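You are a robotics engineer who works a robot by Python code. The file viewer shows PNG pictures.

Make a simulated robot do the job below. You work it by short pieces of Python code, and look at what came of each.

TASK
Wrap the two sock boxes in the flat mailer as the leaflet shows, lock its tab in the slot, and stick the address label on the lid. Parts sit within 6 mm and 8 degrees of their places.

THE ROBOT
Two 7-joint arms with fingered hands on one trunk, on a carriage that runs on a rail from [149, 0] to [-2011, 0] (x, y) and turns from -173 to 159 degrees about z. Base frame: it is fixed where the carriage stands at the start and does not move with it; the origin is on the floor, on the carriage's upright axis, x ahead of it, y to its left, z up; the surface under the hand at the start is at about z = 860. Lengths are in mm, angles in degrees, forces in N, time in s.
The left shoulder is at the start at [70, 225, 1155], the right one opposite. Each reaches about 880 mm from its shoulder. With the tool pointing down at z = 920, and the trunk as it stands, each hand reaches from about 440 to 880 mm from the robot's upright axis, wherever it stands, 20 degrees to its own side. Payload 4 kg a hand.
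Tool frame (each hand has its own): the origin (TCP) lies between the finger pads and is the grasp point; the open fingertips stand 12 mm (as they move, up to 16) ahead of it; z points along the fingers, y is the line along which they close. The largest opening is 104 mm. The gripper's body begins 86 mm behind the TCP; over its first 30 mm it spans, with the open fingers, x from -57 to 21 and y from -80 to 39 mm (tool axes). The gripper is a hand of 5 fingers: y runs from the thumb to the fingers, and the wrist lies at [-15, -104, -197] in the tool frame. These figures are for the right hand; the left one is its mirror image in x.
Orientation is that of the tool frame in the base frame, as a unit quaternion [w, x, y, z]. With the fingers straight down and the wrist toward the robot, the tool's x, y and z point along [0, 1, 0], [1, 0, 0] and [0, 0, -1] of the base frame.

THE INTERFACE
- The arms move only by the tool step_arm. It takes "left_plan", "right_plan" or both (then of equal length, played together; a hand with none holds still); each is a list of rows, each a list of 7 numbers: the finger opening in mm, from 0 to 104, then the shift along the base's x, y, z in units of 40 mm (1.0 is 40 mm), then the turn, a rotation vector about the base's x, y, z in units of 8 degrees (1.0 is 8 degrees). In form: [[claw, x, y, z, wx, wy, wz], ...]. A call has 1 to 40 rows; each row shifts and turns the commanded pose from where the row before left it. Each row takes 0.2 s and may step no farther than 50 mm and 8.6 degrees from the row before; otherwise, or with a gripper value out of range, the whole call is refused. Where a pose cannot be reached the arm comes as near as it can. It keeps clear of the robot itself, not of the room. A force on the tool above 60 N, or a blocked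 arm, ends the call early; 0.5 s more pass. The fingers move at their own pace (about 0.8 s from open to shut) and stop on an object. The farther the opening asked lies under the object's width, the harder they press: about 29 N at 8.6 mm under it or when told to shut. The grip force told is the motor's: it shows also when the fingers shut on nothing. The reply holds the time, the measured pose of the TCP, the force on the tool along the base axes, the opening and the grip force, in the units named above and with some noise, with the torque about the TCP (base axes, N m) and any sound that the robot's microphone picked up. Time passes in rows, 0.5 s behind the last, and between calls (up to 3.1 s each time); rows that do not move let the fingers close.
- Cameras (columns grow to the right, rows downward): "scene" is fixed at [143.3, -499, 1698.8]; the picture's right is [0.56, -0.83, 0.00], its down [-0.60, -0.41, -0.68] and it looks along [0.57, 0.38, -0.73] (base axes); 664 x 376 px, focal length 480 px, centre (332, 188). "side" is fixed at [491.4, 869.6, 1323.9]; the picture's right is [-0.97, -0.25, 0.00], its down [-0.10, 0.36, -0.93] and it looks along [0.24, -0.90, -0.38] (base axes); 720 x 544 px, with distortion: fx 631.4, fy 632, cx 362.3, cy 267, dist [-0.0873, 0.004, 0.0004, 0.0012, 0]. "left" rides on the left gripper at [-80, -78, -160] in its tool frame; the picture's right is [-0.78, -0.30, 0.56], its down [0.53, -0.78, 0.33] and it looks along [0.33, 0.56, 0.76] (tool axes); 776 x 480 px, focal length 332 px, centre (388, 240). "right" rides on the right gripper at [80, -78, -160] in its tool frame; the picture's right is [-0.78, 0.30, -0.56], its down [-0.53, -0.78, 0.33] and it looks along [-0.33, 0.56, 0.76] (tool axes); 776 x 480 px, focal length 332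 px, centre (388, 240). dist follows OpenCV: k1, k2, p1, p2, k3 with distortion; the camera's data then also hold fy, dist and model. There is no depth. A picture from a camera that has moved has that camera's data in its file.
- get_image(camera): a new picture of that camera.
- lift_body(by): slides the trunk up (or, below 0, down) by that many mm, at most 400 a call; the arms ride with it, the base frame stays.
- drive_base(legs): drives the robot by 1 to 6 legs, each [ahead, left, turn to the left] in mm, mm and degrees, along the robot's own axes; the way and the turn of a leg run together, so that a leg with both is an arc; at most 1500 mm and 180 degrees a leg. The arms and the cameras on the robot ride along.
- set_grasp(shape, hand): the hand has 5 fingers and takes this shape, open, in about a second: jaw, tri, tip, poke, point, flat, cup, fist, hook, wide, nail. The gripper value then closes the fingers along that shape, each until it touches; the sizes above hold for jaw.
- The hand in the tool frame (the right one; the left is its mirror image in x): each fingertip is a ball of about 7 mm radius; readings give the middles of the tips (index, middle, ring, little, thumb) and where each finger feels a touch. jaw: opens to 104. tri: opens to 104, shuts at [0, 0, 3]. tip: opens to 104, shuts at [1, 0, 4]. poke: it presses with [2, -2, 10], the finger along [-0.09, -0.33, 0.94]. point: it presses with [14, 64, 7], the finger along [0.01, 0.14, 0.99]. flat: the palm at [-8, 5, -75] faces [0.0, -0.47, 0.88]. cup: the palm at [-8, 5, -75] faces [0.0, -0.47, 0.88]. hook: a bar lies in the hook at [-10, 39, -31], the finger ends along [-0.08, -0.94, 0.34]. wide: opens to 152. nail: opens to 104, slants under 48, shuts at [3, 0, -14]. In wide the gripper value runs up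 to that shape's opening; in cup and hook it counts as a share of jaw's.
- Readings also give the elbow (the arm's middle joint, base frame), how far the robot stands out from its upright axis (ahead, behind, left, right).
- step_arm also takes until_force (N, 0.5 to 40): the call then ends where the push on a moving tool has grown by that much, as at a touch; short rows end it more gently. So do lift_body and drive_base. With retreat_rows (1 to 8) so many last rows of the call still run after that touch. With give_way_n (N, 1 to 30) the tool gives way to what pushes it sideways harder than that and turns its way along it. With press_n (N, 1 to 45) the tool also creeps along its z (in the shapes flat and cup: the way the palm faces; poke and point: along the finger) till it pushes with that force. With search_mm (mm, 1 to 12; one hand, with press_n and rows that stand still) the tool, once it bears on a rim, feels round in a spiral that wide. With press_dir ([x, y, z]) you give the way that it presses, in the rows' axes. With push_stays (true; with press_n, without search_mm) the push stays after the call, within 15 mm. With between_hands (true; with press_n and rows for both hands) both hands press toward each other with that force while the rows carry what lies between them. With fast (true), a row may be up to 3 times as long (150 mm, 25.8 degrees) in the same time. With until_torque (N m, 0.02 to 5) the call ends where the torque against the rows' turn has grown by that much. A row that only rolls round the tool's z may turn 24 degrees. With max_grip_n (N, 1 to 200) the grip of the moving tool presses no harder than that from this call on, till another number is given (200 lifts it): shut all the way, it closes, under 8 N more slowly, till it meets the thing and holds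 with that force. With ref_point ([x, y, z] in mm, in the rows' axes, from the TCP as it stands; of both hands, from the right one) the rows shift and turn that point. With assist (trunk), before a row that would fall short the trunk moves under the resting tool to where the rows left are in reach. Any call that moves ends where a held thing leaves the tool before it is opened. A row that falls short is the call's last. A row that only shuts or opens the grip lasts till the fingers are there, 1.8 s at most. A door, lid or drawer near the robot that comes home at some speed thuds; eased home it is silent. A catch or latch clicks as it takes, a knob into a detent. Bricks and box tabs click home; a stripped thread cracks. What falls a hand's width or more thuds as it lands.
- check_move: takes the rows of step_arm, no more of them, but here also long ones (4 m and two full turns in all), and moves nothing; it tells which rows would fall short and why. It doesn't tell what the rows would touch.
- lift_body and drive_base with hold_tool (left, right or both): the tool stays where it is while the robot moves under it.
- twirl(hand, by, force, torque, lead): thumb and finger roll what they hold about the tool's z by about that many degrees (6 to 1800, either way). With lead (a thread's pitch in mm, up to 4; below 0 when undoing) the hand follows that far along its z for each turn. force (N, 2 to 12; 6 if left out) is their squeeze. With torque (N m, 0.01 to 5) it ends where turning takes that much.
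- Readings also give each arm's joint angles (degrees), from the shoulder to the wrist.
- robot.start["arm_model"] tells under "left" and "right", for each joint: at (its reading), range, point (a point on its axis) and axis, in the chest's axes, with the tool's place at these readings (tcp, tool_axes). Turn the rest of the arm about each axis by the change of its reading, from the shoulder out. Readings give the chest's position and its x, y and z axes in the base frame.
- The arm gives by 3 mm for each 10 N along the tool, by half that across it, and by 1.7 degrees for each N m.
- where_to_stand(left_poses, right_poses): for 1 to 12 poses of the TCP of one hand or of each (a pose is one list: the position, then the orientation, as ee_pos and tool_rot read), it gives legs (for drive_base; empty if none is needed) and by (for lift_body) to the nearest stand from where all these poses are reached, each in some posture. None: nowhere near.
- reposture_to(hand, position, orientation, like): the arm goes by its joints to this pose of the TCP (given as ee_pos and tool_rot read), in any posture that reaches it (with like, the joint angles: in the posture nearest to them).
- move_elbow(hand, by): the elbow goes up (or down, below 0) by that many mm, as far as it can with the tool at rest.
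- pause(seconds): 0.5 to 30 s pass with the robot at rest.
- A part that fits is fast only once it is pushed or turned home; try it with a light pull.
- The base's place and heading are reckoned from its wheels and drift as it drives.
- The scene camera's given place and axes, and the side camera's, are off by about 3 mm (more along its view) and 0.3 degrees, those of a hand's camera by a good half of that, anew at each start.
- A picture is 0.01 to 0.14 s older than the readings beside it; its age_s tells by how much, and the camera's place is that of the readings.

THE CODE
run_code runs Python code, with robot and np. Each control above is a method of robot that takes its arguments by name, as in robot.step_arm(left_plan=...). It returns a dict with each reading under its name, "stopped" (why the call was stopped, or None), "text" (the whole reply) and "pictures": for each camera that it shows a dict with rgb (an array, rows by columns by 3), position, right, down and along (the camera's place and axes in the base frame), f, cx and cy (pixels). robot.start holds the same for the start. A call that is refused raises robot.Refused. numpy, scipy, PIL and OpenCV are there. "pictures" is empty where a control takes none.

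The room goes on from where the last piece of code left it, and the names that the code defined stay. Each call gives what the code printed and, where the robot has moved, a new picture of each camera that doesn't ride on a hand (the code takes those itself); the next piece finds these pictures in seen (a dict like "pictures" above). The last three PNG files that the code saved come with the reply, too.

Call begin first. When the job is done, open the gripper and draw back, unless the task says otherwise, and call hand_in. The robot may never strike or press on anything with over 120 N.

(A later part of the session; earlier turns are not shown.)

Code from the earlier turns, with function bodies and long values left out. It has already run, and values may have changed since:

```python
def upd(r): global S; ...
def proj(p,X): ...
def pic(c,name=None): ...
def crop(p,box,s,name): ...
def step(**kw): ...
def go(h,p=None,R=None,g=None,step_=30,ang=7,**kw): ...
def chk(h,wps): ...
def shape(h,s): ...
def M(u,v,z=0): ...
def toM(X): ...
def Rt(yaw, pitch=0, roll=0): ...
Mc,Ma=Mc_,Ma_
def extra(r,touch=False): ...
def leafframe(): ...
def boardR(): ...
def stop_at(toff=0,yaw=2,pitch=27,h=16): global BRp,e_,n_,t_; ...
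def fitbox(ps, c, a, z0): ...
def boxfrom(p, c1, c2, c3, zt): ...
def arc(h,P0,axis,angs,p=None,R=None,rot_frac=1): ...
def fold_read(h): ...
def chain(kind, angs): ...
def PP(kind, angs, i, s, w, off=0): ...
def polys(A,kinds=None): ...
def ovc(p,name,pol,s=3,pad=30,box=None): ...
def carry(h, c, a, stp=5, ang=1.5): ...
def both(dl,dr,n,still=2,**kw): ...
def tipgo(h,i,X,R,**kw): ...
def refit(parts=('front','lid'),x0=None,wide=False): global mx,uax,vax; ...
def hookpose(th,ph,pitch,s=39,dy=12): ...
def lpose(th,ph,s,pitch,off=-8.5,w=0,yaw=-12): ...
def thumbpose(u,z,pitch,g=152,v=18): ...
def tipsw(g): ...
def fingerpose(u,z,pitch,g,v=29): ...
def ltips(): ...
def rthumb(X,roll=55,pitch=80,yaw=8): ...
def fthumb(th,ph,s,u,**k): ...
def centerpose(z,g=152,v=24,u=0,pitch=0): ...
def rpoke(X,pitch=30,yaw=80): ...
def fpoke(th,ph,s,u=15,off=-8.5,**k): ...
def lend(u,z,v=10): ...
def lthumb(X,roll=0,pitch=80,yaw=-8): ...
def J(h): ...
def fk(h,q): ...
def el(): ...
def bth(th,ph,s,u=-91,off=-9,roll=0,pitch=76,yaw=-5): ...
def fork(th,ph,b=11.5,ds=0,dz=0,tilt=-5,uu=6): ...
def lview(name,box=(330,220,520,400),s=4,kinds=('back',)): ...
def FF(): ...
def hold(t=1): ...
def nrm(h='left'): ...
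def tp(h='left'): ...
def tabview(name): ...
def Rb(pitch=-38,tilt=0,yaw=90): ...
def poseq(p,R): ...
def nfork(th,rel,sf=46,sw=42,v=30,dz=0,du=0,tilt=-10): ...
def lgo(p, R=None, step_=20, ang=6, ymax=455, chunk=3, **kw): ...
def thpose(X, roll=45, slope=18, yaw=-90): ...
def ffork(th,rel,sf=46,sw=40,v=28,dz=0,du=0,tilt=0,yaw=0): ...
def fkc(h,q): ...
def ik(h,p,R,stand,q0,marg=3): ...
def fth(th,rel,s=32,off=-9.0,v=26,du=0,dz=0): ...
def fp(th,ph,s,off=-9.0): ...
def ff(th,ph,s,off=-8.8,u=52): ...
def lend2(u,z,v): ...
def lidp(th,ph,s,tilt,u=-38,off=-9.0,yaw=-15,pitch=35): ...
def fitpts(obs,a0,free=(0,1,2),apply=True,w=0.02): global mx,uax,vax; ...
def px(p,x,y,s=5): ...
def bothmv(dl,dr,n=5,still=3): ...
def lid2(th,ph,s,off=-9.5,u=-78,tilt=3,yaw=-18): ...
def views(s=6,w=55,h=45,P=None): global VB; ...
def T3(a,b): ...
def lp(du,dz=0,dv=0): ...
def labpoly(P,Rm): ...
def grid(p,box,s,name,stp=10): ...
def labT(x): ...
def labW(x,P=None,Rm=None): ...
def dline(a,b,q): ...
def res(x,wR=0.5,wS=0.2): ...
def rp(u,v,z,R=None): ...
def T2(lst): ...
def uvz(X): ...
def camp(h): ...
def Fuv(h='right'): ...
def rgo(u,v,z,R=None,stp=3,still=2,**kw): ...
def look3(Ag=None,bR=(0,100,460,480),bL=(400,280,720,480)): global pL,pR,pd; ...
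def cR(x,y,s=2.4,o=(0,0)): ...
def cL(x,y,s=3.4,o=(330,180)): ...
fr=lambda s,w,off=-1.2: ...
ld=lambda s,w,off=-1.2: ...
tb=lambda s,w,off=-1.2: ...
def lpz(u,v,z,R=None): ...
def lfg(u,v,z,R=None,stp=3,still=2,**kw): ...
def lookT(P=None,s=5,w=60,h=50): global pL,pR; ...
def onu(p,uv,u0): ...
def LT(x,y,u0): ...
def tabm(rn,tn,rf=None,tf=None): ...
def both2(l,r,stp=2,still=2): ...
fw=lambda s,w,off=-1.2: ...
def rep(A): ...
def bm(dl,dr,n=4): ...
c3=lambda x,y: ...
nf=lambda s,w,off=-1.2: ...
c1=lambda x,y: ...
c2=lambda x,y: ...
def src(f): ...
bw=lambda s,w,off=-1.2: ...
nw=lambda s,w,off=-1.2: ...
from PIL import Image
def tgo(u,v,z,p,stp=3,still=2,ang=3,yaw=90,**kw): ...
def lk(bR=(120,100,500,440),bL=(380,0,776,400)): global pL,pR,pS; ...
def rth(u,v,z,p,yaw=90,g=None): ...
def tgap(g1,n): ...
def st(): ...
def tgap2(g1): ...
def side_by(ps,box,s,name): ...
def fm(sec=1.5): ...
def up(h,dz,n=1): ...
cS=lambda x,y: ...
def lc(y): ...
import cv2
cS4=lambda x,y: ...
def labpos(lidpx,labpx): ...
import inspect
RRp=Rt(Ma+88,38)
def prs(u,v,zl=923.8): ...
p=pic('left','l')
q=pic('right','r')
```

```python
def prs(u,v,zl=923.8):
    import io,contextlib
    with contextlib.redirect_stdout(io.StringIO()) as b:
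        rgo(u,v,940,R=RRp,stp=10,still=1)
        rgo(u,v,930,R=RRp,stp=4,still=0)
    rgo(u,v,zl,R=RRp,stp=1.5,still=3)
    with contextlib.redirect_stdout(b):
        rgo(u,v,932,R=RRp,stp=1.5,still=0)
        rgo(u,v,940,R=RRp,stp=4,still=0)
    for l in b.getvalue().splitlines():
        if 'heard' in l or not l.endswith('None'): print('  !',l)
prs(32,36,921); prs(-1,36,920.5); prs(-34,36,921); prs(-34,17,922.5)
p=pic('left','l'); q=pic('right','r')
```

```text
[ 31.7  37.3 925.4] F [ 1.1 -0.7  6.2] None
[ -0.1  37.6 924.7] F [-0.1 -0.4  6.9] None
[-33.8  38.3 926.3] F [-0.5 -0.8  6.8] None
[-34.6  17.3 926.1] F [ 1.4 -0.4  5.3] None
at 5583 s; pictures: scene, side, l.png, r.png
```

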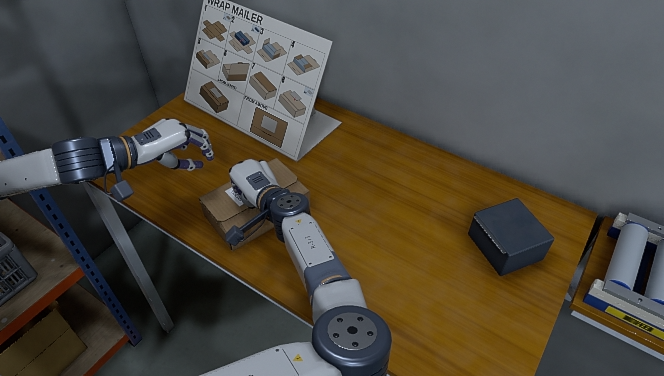

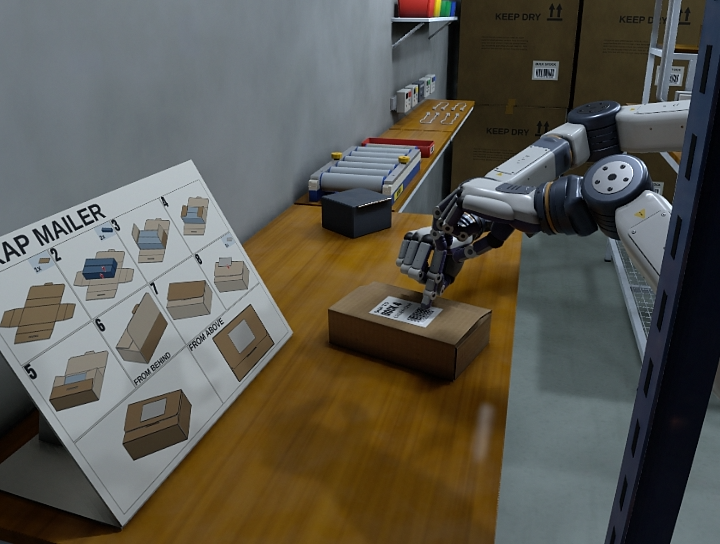

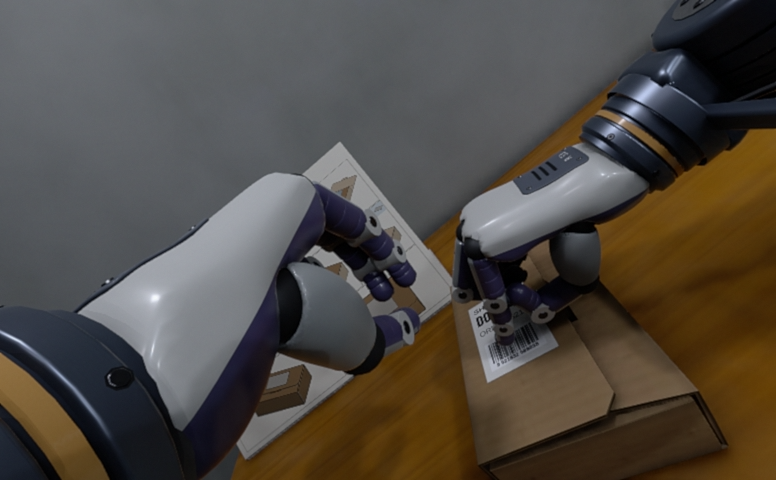

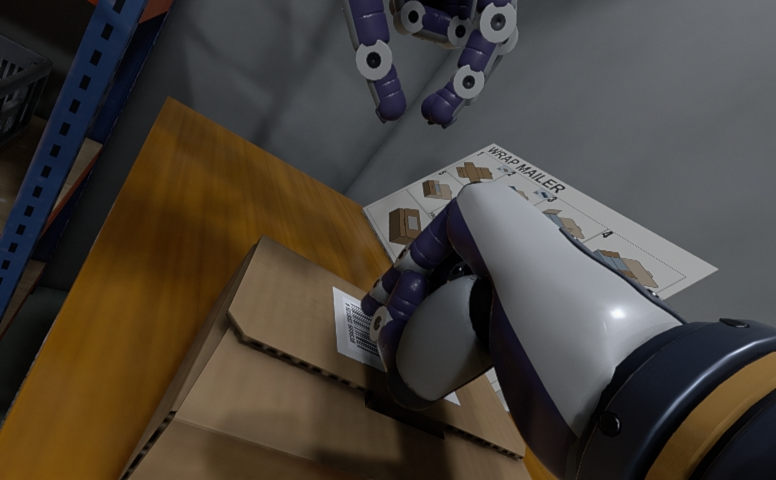

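```python
prs(-34,-3,922); prs(-1,-3,922); prs(32,-3,922); prs(32,17,921.5)
rgo(45,0,965,R=RRp,stp=8)
p=pic('left','l'); q=pic('right','r')
```

```text
[-32.5   1.2 924.5] F [-0.2 -2.1  4.1] None
[ -1.9  -2.7 925.6] F [-0.5 -1.2  3.5] None
[ 31.5  -1.5 924.9] F [-0.1 -2.6  5.7] None
[ 31.5  18.3 923. ] F [-0.5 -0.7  5.8] None
[ 42.6   1.5 963.7] F [-0.  -0.   0.5] None
at 5612 s; pictures: scene, side, l.png, r.png
```

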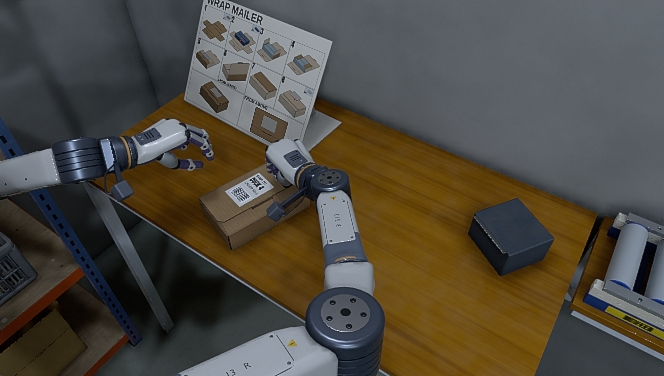

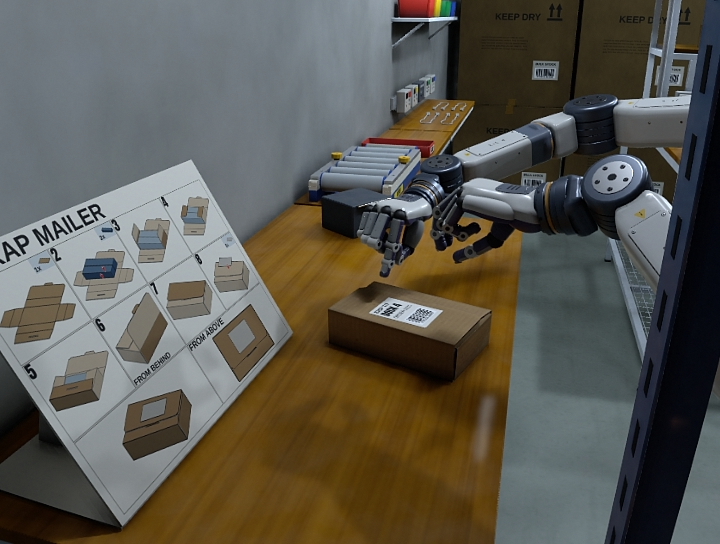

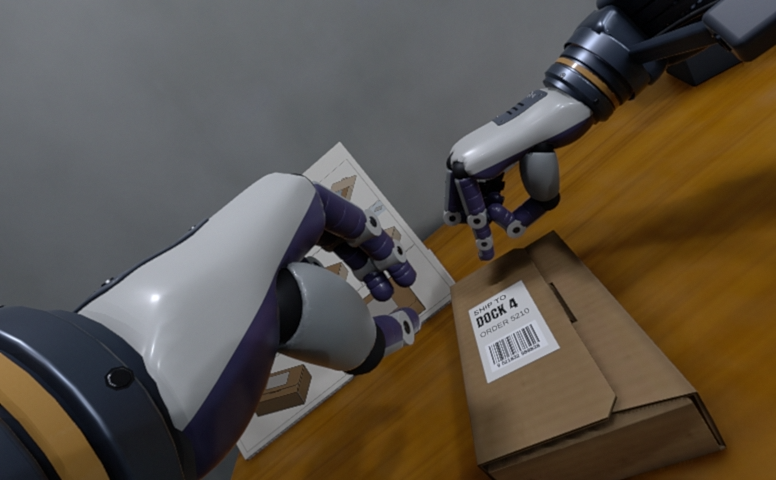

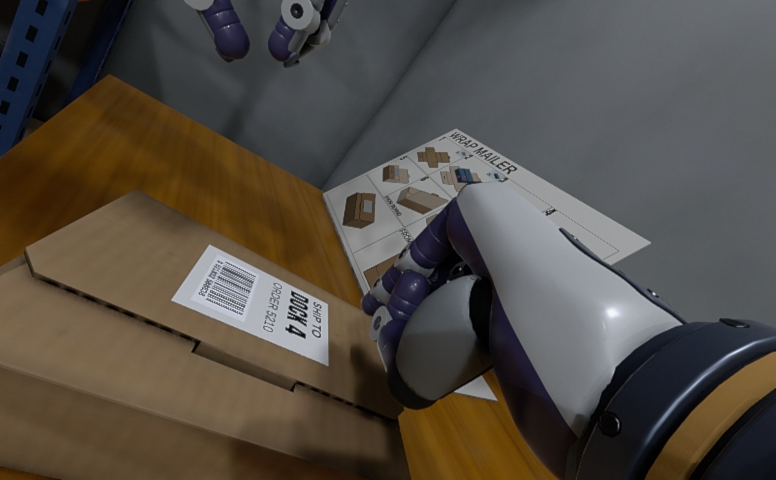

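```python
p0=pic('left')
rgo(-10,25,942,R=RRp,stp=8)
rgo(-10,25,930,R=RRp,stp=4)
rgo(-10,25,926,R=RRp,stp=1.2,still=3)
```

```text
[-10.3  24.5 942.7] F [-0.2  0.1  0.1] None
[ -9.9  23.9 926.9] F [0.  0.4 0.2] None
[-12.4  26.3 926.4] F [-0.1  0.4  0.2] None
at 5617 s; pictures: scene, side
```

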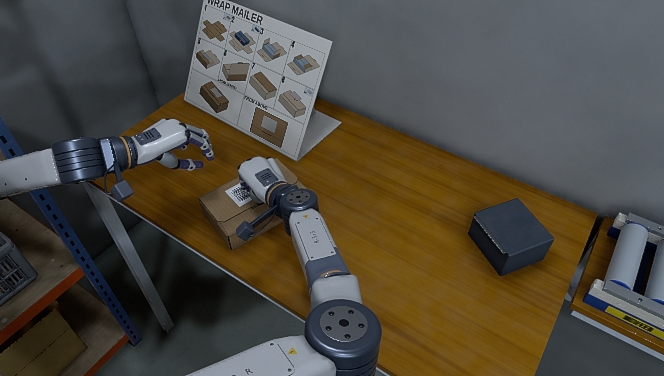

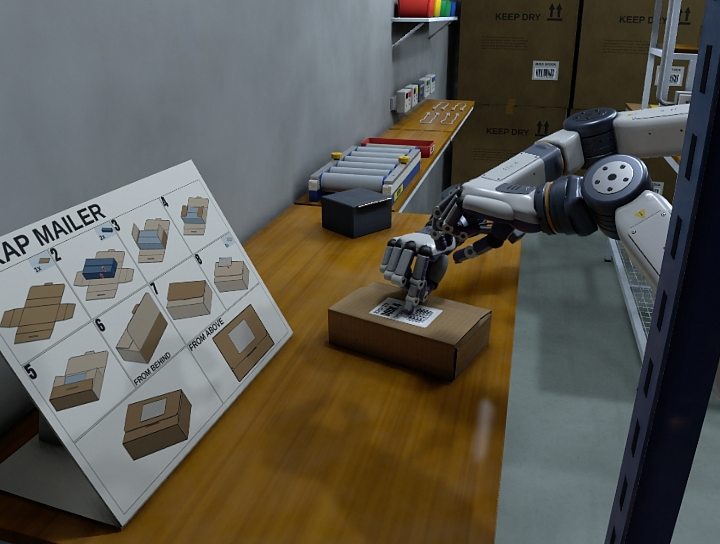

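```python
rgo(-10,25,923.8,R=RRp,stp=1.2,still=3)
rgo(-4,25,923.8,R=RRp,stp=1.0,still=3)
rgo(-4,25,932,R=RRp,stp=1.2,still=0)
rgo(-4,25,942,R=RRp,stp=4,still=0)
rgo(45,0,965,R=RRp,stp=8)
p1=pic('left','l'); q=pic('right','r')
a=cv2.cvtColor(p0['rgb'],cv2.COLOR_RGB2GRAY); b=cv2.cvtColor(p1['rgb'],cv2.COLOR_RGB2GRAY)
pts=np.float32([(469,309),(521,280),(560,347),(487,383),(510,345),(497,312),(614,393),(608,418),(576,320),(695,392),(479,464),(724,446)]).reshape(-1,1,2)
n,st,e=cv2.calcOpticalFlowPyrLK(a,b,pts,None,winSize=(15,15),maxLevel=1)
print(np.c_[pts[:,0],np.round(n[:,0]-pts[:,0],2)])
```

```text
[ -9.   26.8 926.2] F [-0.8 -0.8  2. ] None
[ -5.5  28.  926.1] F [-1.7  0.   3.5] None
[ -3.6  25.  928.4] F [-1.7  0.   3.5] None
[ -3.1  23.9 941.2] F [-1.7  0.   3.5] None
[ 43.6   0.7 965.6] F [0.3 0.3 0. ] None
[[469.  309.   -0.4  -0.1]
 [521.  280.   -0.8   0.2]
 [560.  347.   -1.4  -0.5]
 [487.  383.   -0.6  -0.5]
 [510.  345.   -1.   -0.7]
 [497.  312.   -0.6  -0.2]
 [614.  393.   -1.5  -0.8]
 [608.  418.   -1.6  -0.6]
 [576.  320.   -0.7  -0.1]
 [695.  392.   -1.   -0.2]
 [479.  464.   -0.5  -0.4]
 [724.  446.   -0.3  -0.2]]
at 5626 s; pictures: scene, side, l.png, r.png
```

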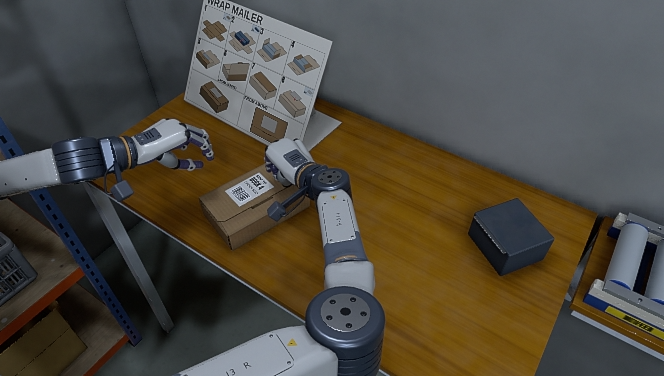

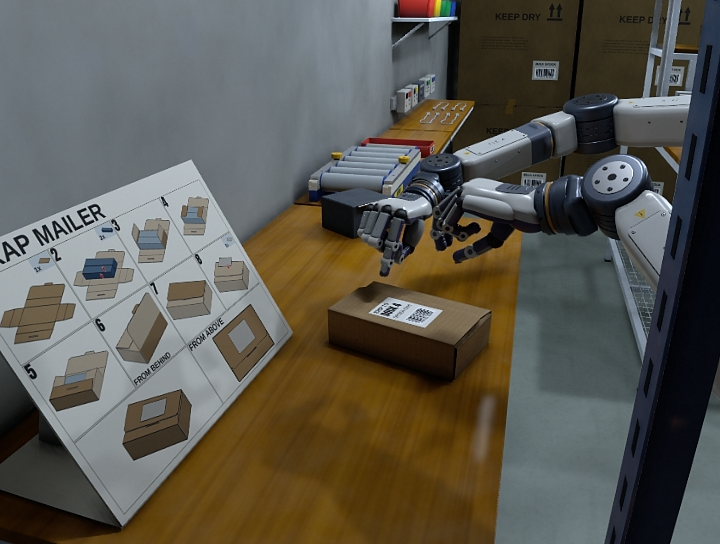

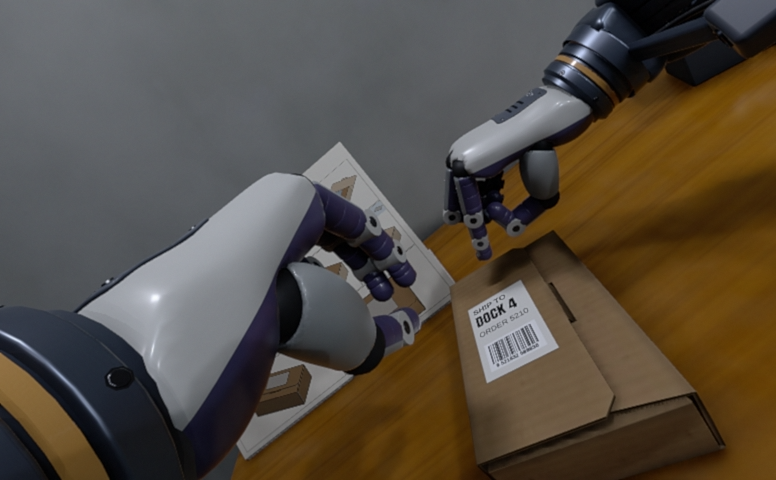

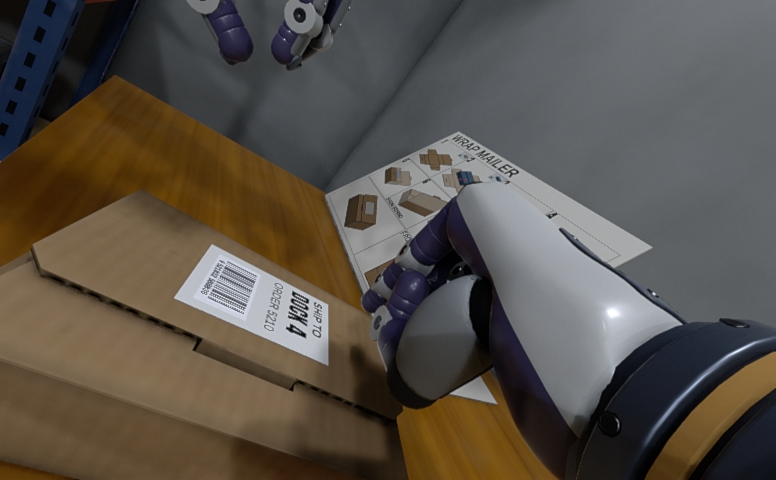

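```python
prs(-1,17,919.5)
rgo(0,-17,940,R=RRp,stp=8)
rgo(0,-17,931,R=RRp,stp=3)
rgo(0,-17,923,R=RRp,stp=1.2,still=3)
p=pic('left','l'); q=pic('right','r')
rgo(0,-17,932,R=RRp,stp=0.7,still=1)
rgo(0,-17,945,R=RRp,stp=3)
rgo(45,0,965,R=RRp,stp=8)
p1=pic('left','l1'); q=pic('right','r1')
```

```text
[ -1.8  17.1 923.3] F [ 0.1 -1.1  6.7] None
[ -0.3 -14.3 940. ] F [-0.1 -0.2  0.1] None
[  1.1 -17.7 932.4] F [0.1 0.3 0. ] None
[ -1.  -15.9 923.2] F [ 0.5 -0.6  3.5] None
[ -0.8 -14.7 929.8] F [ 0.5 -0.6  3.5] None
[  1.8 -15.8 944. ] F [-0.   0.3  0. ] None
[ 45.8   3.1 963.7] F [-0.   0.2  0.2] None
at 5645 s; pictures: scene, side, r.png, l1.png, r1.png
```

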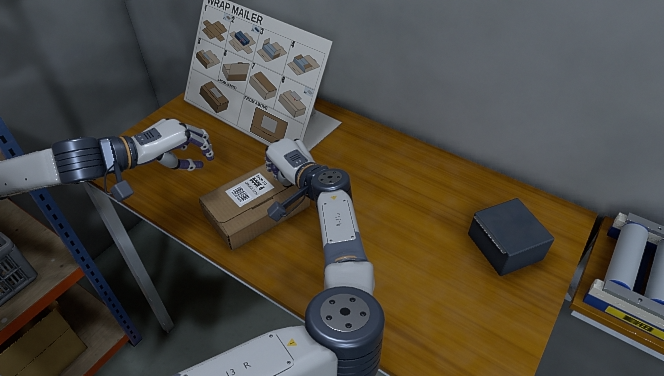

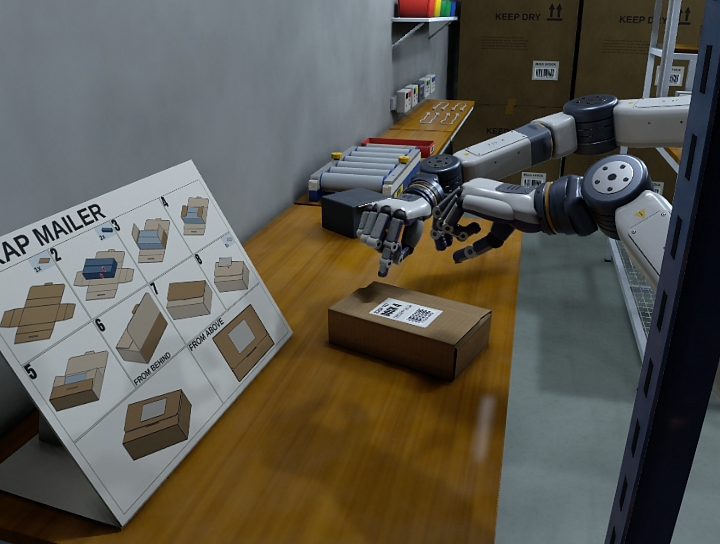

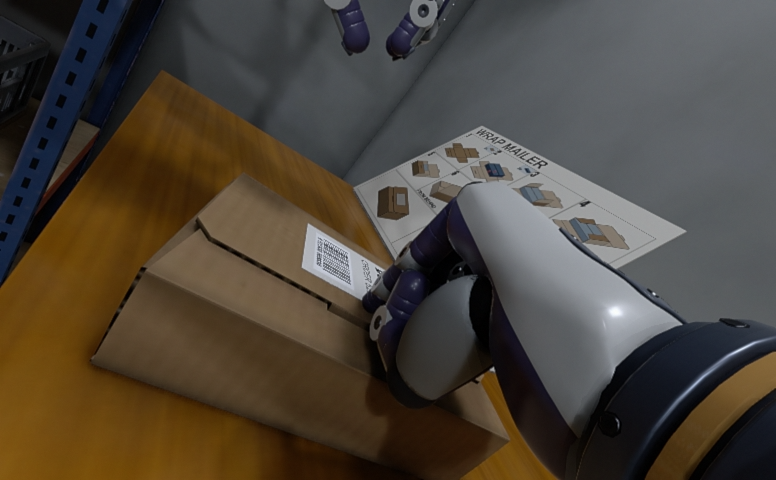

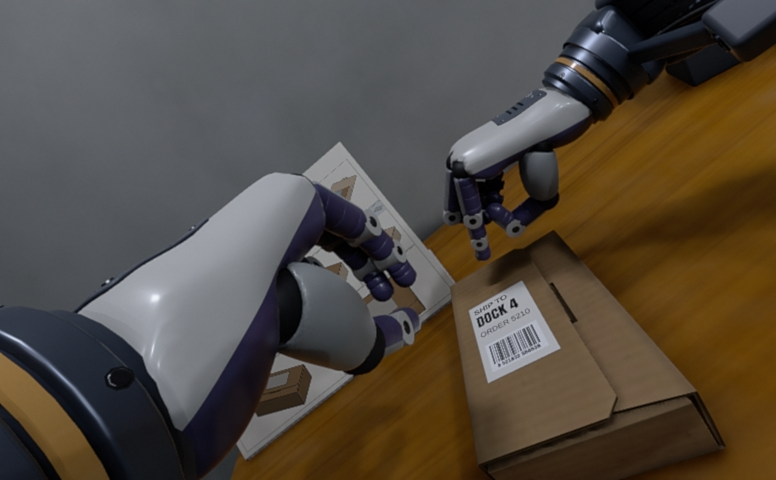

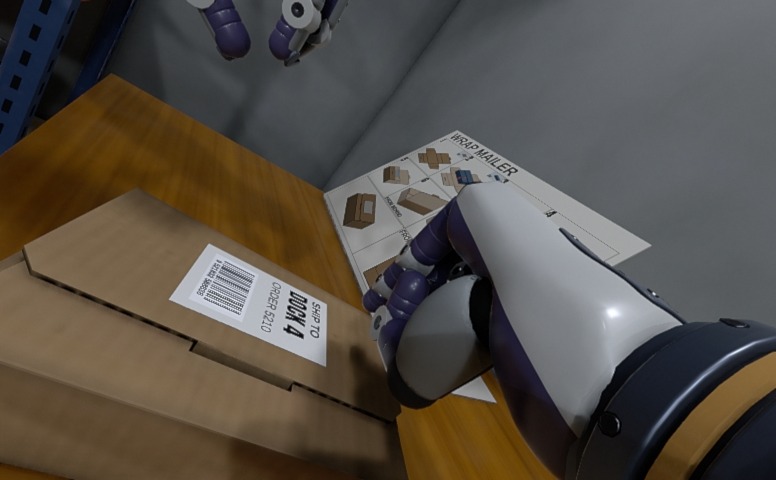

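```python
rgo(84,-7,1008,R=Rt(Ma+88,15),stp=12)
r=upd(robot.pause(seconds=10)); extra(r)
q=pic('right','r'); p=pic('left')
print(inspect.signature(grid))
grid(p,(440,220,740,480),3,'lg',20)
grid(q,(0,130,380,470),3,'rg',20)
```

```text
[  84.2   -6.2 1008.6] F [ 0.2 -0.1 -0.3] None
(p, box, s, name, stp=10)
at 5657 s; pictures: scene, side, r.png, lg.png, rg.png
```

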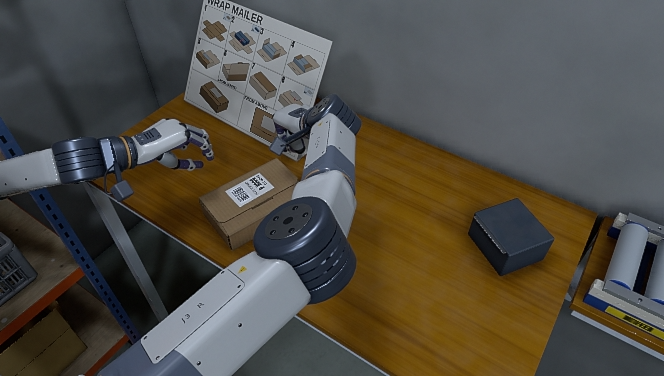

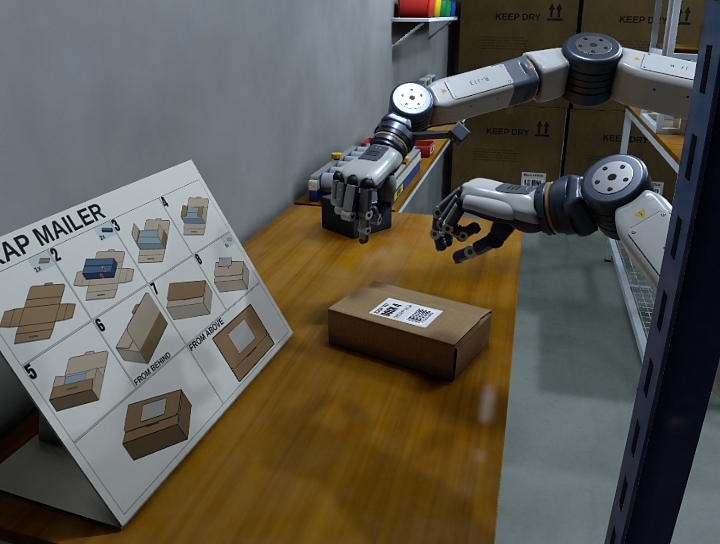

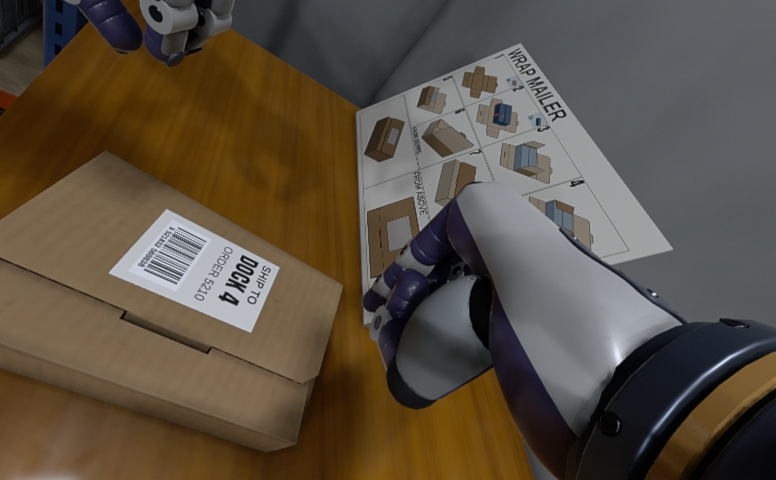

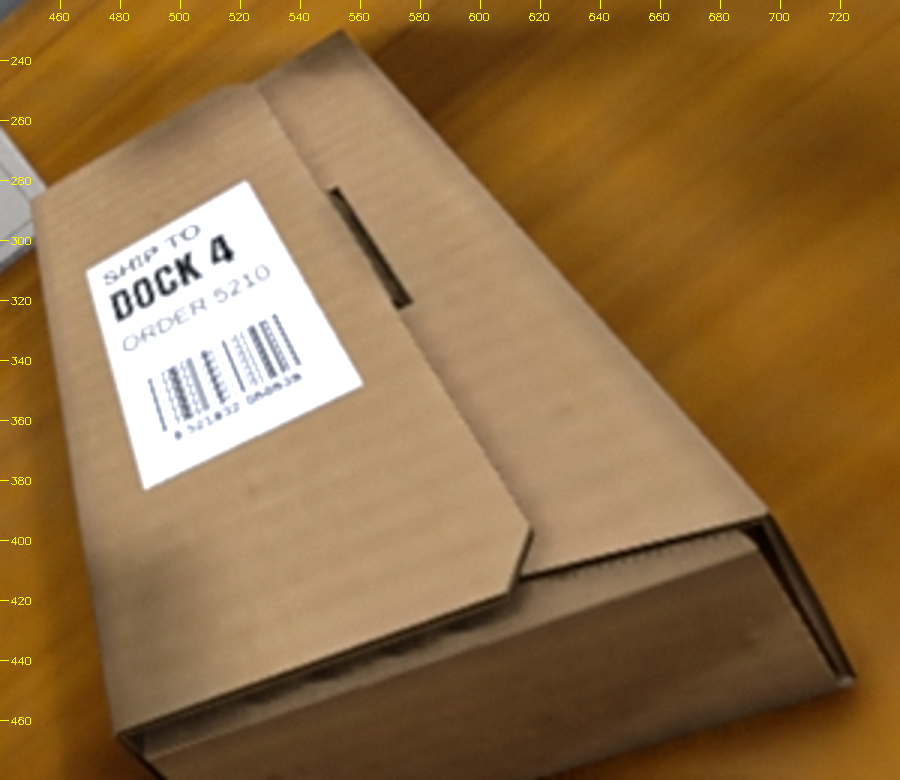

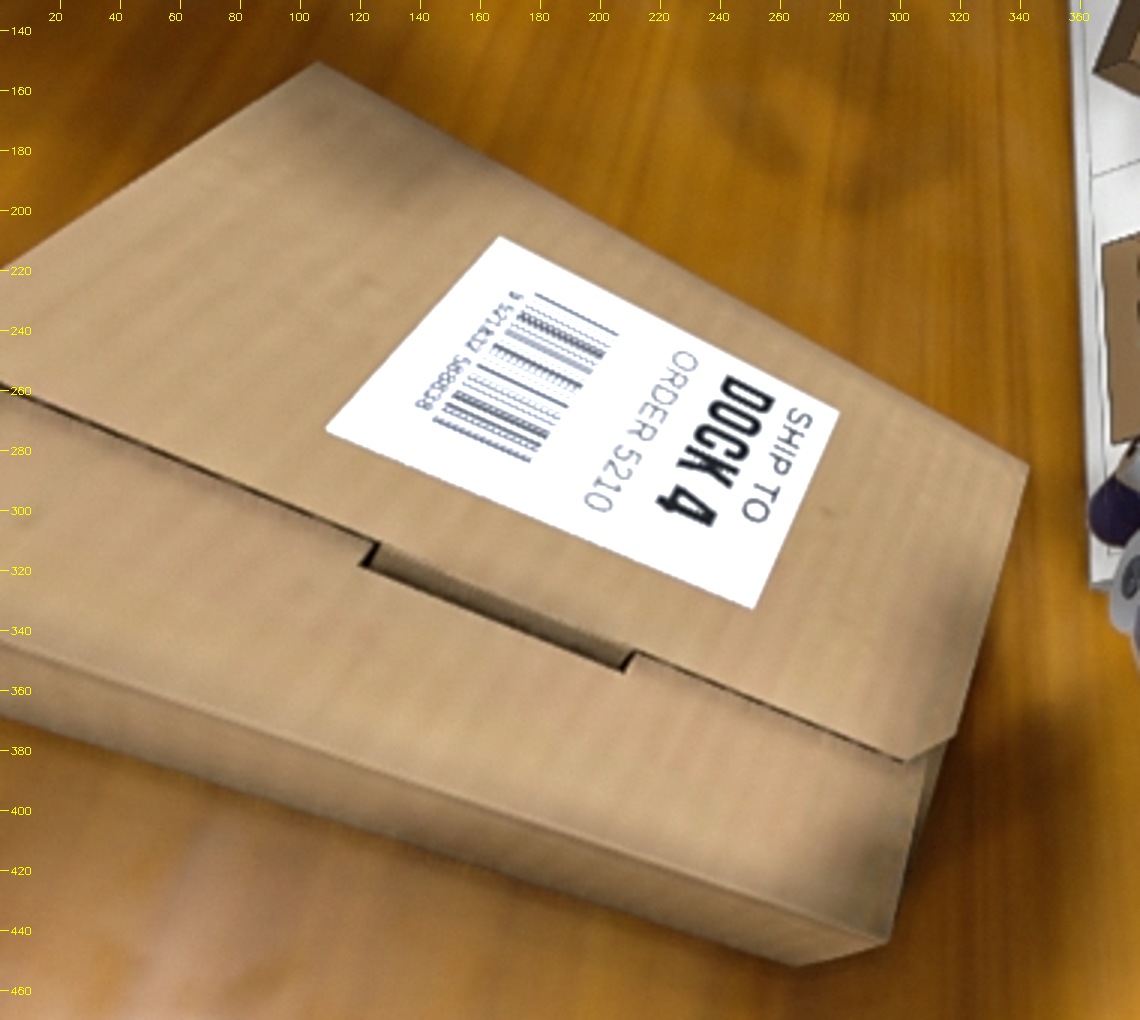

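```python
labpos([(451,287),(515,249),(525,248.5),(616,395),(609.5,417),(478,464)],[(468.7,309.8),(522.3,280),(561,348),(488.3,383)])
s=pic('side'); crop(s,(310,260,510,400),5,'sc')
print(uvz(p['position']),uvz(q['position']))
```

```text
lid res 0.64014435
[[ 45.7  15.5]
 [ 45.7  77.8]
 [-45.5  80.2]
 [-47.1  18.8]]
centre u -0.3, from hinge 48.1 (target 0, 47.7); angle 1.8
[-235.5  -39.3 1126.6] [   1.3 -119.5 1145.7]
at 5657 s; pictures: sc.png
```

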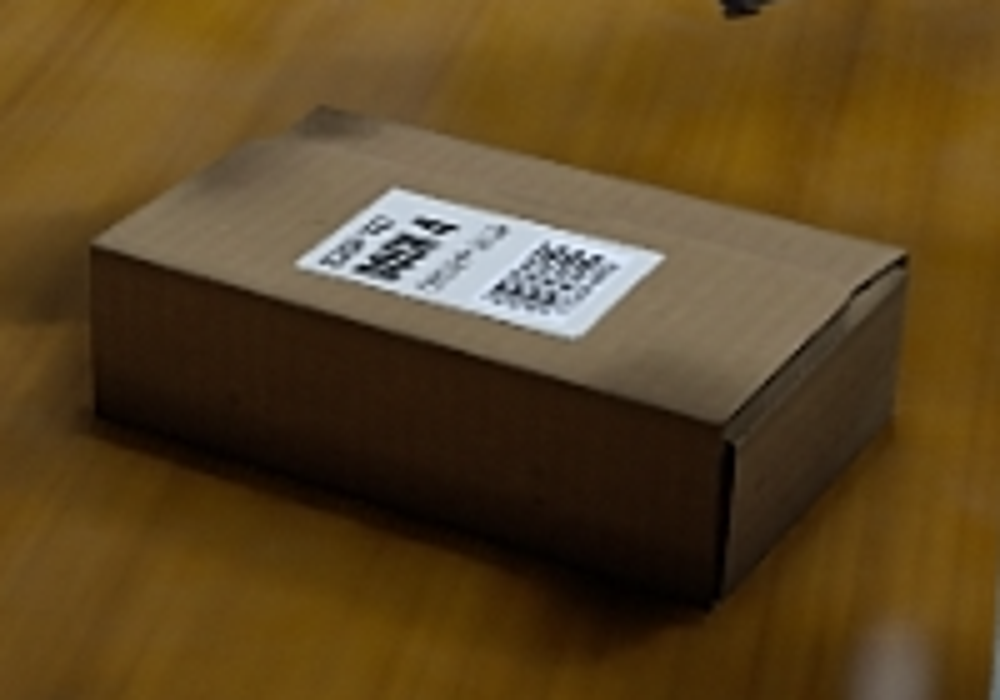

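```python
lgo(M(-140,40,1050),Rt(Ma,35))
Rv=Rt(Ma+90,35)
def camto(u,v,z,R):
    return M(u,v,z)-R@np.array([80,-78,-160.])
pn=camto(-103,-260,1060,Rv); pf=camto(103,-260,1060,Rv)
print(uvz(pn),uvz(pf))
chk('right',[(pn,Rv),(pf,Rv)])
```

```text
elbow 458.8 -> [199.9, 428.1, 980.8]
elbows [194.1, 433.8, 983.7] [401.6, -285.0, 1235.7] JL [44.2, 32.7, -44.9, 127.7, 17.7, -67.4, 41.2] JR [101.6, 23.7, -120.3, 52.2, -18.6, 42.9, 115.0]
[ -23.  -104.3  973.7] [ 183.  -104.3  973.7]
right hand would fall short: row 4 (row 4: the arm is stretched; short by 16.0 mm and 0.0 degrees; no clear posture reaches the last pose from here; it does with the tool turned by [-7.0, -23.0, -17.0] degrees about the base axes; with assist the robot looks for a place from which the rows are in reach)
right fingertips at the last pose, as now bent (base frame): [[778.0, -109.0, 970.0], [779.0, -143.0, 1008.0], [792.0, -155.0, 1013.0], [802.0, -164.0, 1018.0], [766.0, -135.0, 1004.0]]
at 5659 s; pictures: scene, side
```

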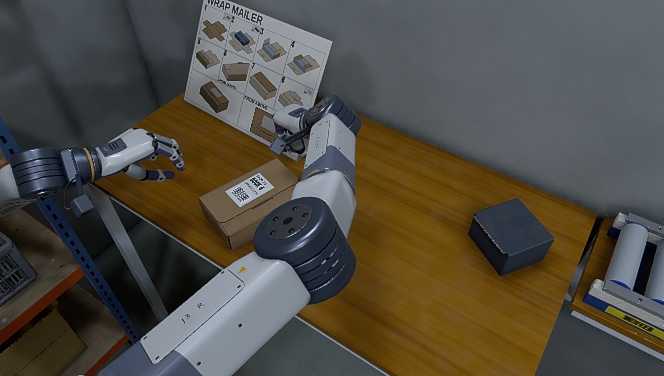

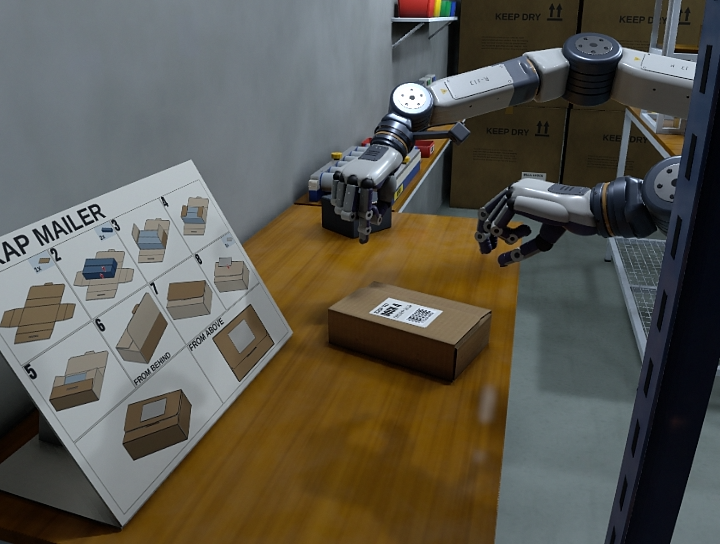

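```python
go('right',pn+[0,0,10],Rv,step_=25)
qn=pic('right','rn'); print(uvz(qn['position']))
Rv2=Rt(Ma+70,35); pf=camto(103,-260,1070,Rv2); print(uvz(pf))
chk('right',[(pf,Rv2)])
c=proj(qn,[M(-101,0,890)])[0]; print(c)
crop(qn,(int(c[0])-110,int(c[1])-110,int(c[0])+110,int(c[1])+110),4,'rnc')
```

```text
[-101.1 -257.6 1069.7]
[ 231.4 -141.1  983.7]
every row is in reach
right fingertips at the last pose, as now bent (base frame): [[814.0, -160.0, 980.0], [803.0, -192.0, 1018.0], [811.0, -208.0, 1023.0], [817.0, -220.0, 1028.0], [794.0, -180.0, 1014.0]]
[235.7 257.2]
at 5661 s; pictures: scene, side, rn.png, rnc.png
```

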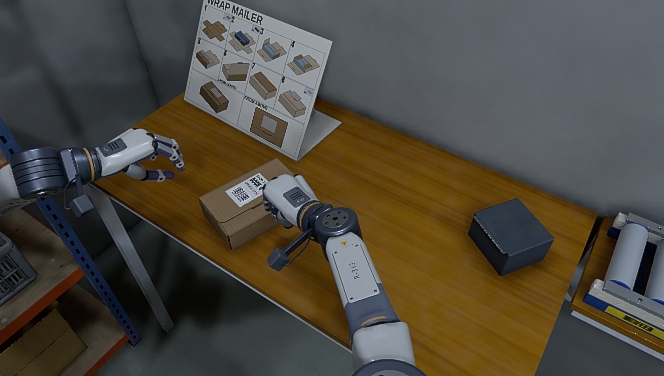

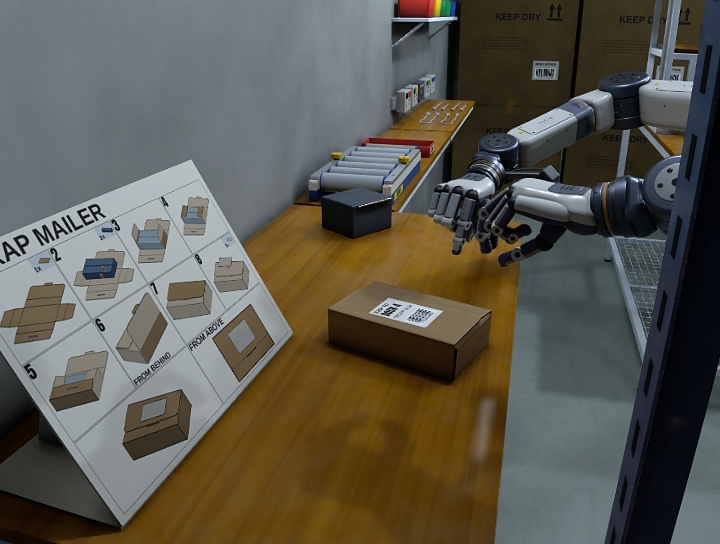

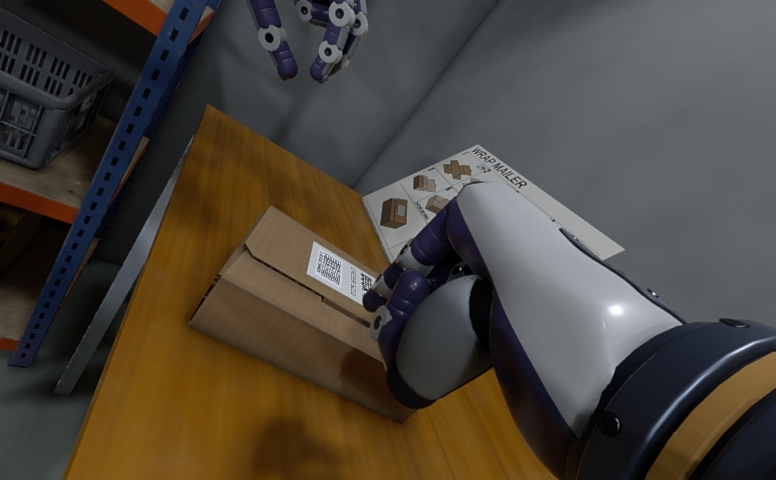

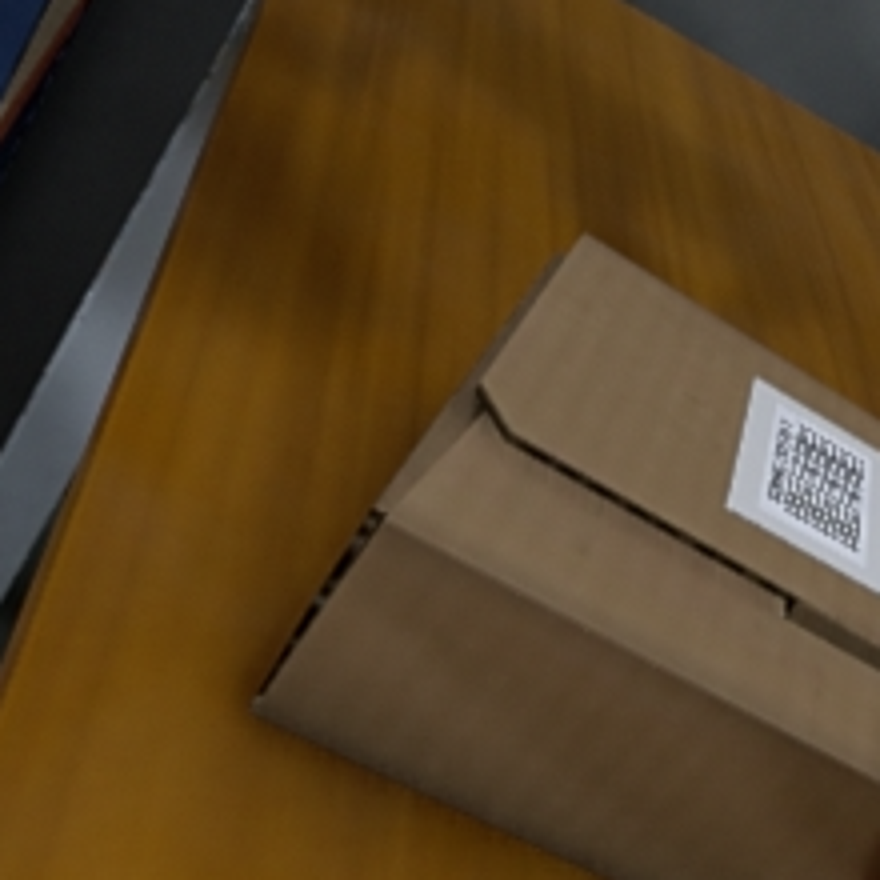

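```python
go('right',(pn+pf)/2+[0,-30,20],Rt(Ma+80,35),step_=25)
go('right',pf,Rv2,step_=25)
qf=pic('right','rf'); print(uvz(qf['position']))
c=proj(qf,[M(101,0,890)])[0]; print(c)
crop(qf,(max(0,int(c[0])-110),int(c[1])-110,max(0,int(c[0])-110)+220,int(c[1])+110),4,'rfc')
```

```text
[ 102.9 -258.6 1069.2]
[109.4 200.5]
at 5664 s; pictures: scene, side, rf.png, rfc.png
```

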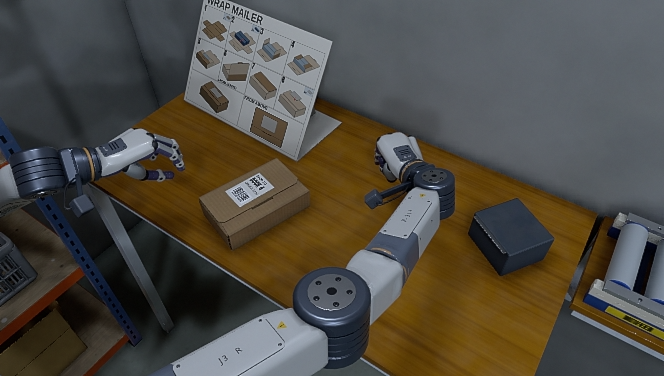

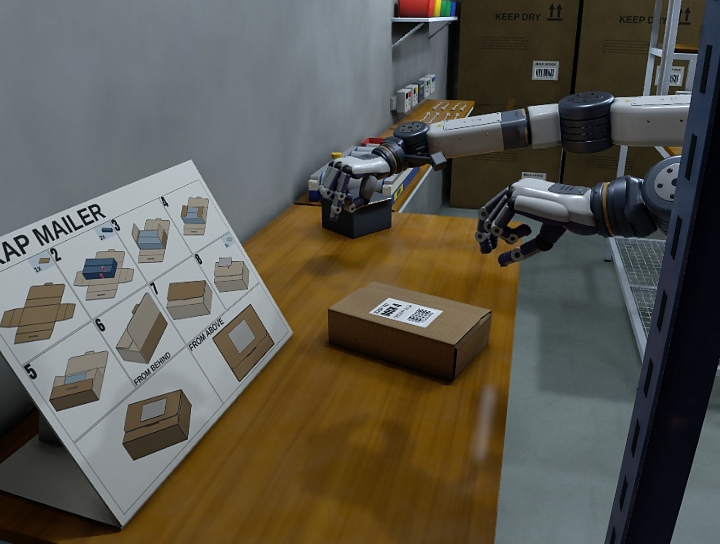

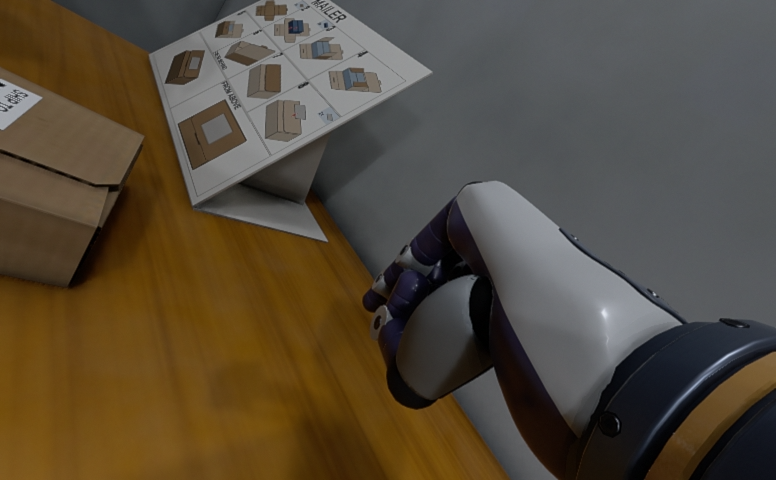

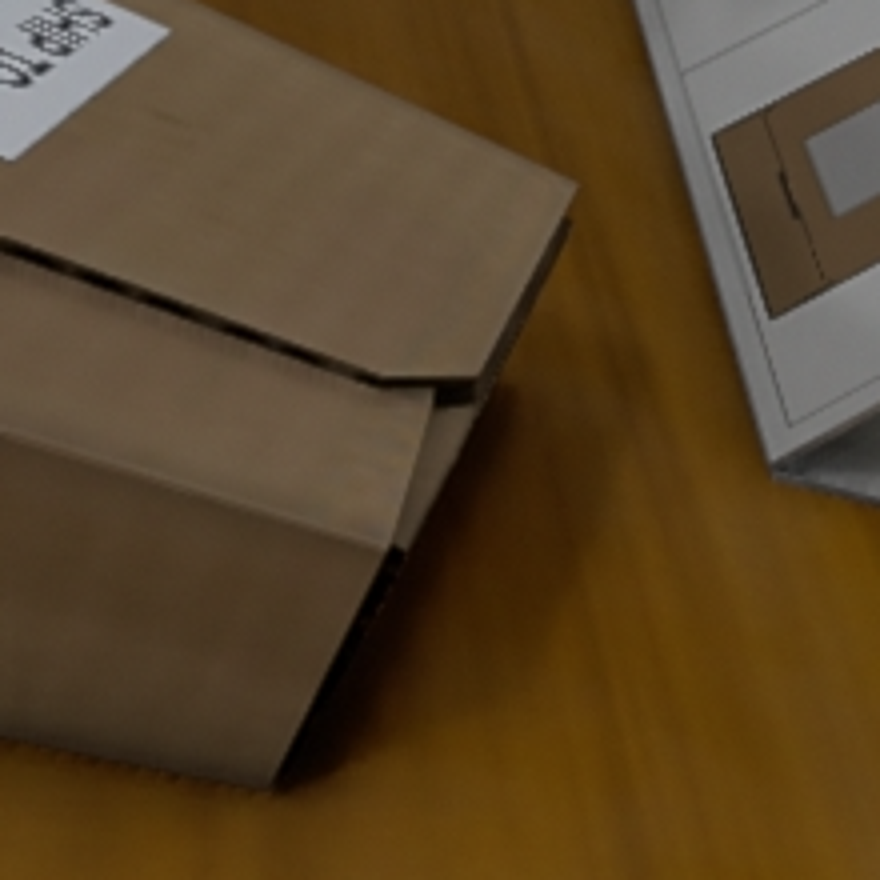

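```python
go('right',np.array([640,-260,1080.]),Rt(30,35),step_=25)
shape('right','jaw')
lgo(M(-160,60,1080),Rt(Ma+8,35))
shape('left','jaw')
step(left_plan=[[104,0,0,0,0,0,0]]*3,right_plan=[[104,0,0,0,0,0,0]]*3)
r=upd(robot.pause(seconds=20)); extra(r)
print(r['text'][:1500])
s=pic('scene'); d=pic('side')
s0=robot.start['pictures']['scene']['rgb']; d0=robot.start['pictures']['side']['rgb']
Image.fromarray(np.vstack([s0,s['rgb']])).resize((996,1128)).save('cmp_scene.png')
Image.fromarray(np.hstack([d0,d['rgb']])).save('cmp_side.png')
crop(s,(185,140,325,260),6,'parcel')
```

```text
elbows [207.1, 433.6, 991.6] [290.5, -297.8, 932.6] JL [47.0, 31.8, -42.4, 131.9, 15.4, -79.4, 44.9] JR [35.7, 19.0, 23.7, 104.9, -131.4, 84.8, 153.3]
time_s: 5693.1
left_ee_pos: [504.5, 146.9, 1080.0]
left_tool_rot: [0.231, 0.729, 0.614, 0.194]
left_wrist_force: [0.7, 0.1, 0.3]
left_mean force: [-0.04, 0.02, 0.05]
left_wrist_torque: [0.01, -0.02, 0.01]
left_finger_gap: 97.4
left_finger_force: 0.0
left_shape: jaw
left_fingertips: [[-5.8, 57.6, 3.0], [10.4, 59.0, 3.7], [28.3, 59.9, 0.0], [43.2, 57.4, -18.8], [-0.6, -58.7, 2.0]]
left_joint angles: [47.0, 31.8, -42.5, 131.8, 15.4, -79.4, 44.8]
left_elbow: [207.1, 433.6, 991.6]
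right_ee_pos: [640.7, -259.7, 1082.1]
right_tool_rot: [0.149, 0.478, 0.826, 0.26]
right_wrist_force: [-0.2, -0.5, 0.4]
right_mean force: [-0.04, -0.08, -0.02]
right_wrist_torque: [0.01, 0.02, 0.01]
right_finger_gap: 102.6
right_finger_force: 0.3
right_shape: jaw
right_fingertips: [[5.8, 53.8, 4.0], [-11.6, 58.4, 3.5], [-27.1, 59.9, 0.2], [-42.9, 56.9, -18.0], [0.1, -59.5, 2.4]]
right_joint angles: [35.7, 19.0, 23.7, 104.9, -131.4, 84.8, 153.3]
right_elbow: [290.5, -297.8, 932.6]
trunk travel left (down, up): [-678.0, 262.0]
robot x, y, heading: [-28.1, -0.7, 8.3]
stands out: [692.0, 2196.0, 470.0, 500.0]
chest position: [-28.8, 0.4, 1182.1]
chest axes: [[0.9892, 0.1466, 0.0], [-0.1466, 0.9892, 0.0], [0.0, 0.0, 1.0]]
stops so far: 2
at 5693 s; pictures: scene, side, cmp_scene.png, cmp_side.png, parcel.png
```

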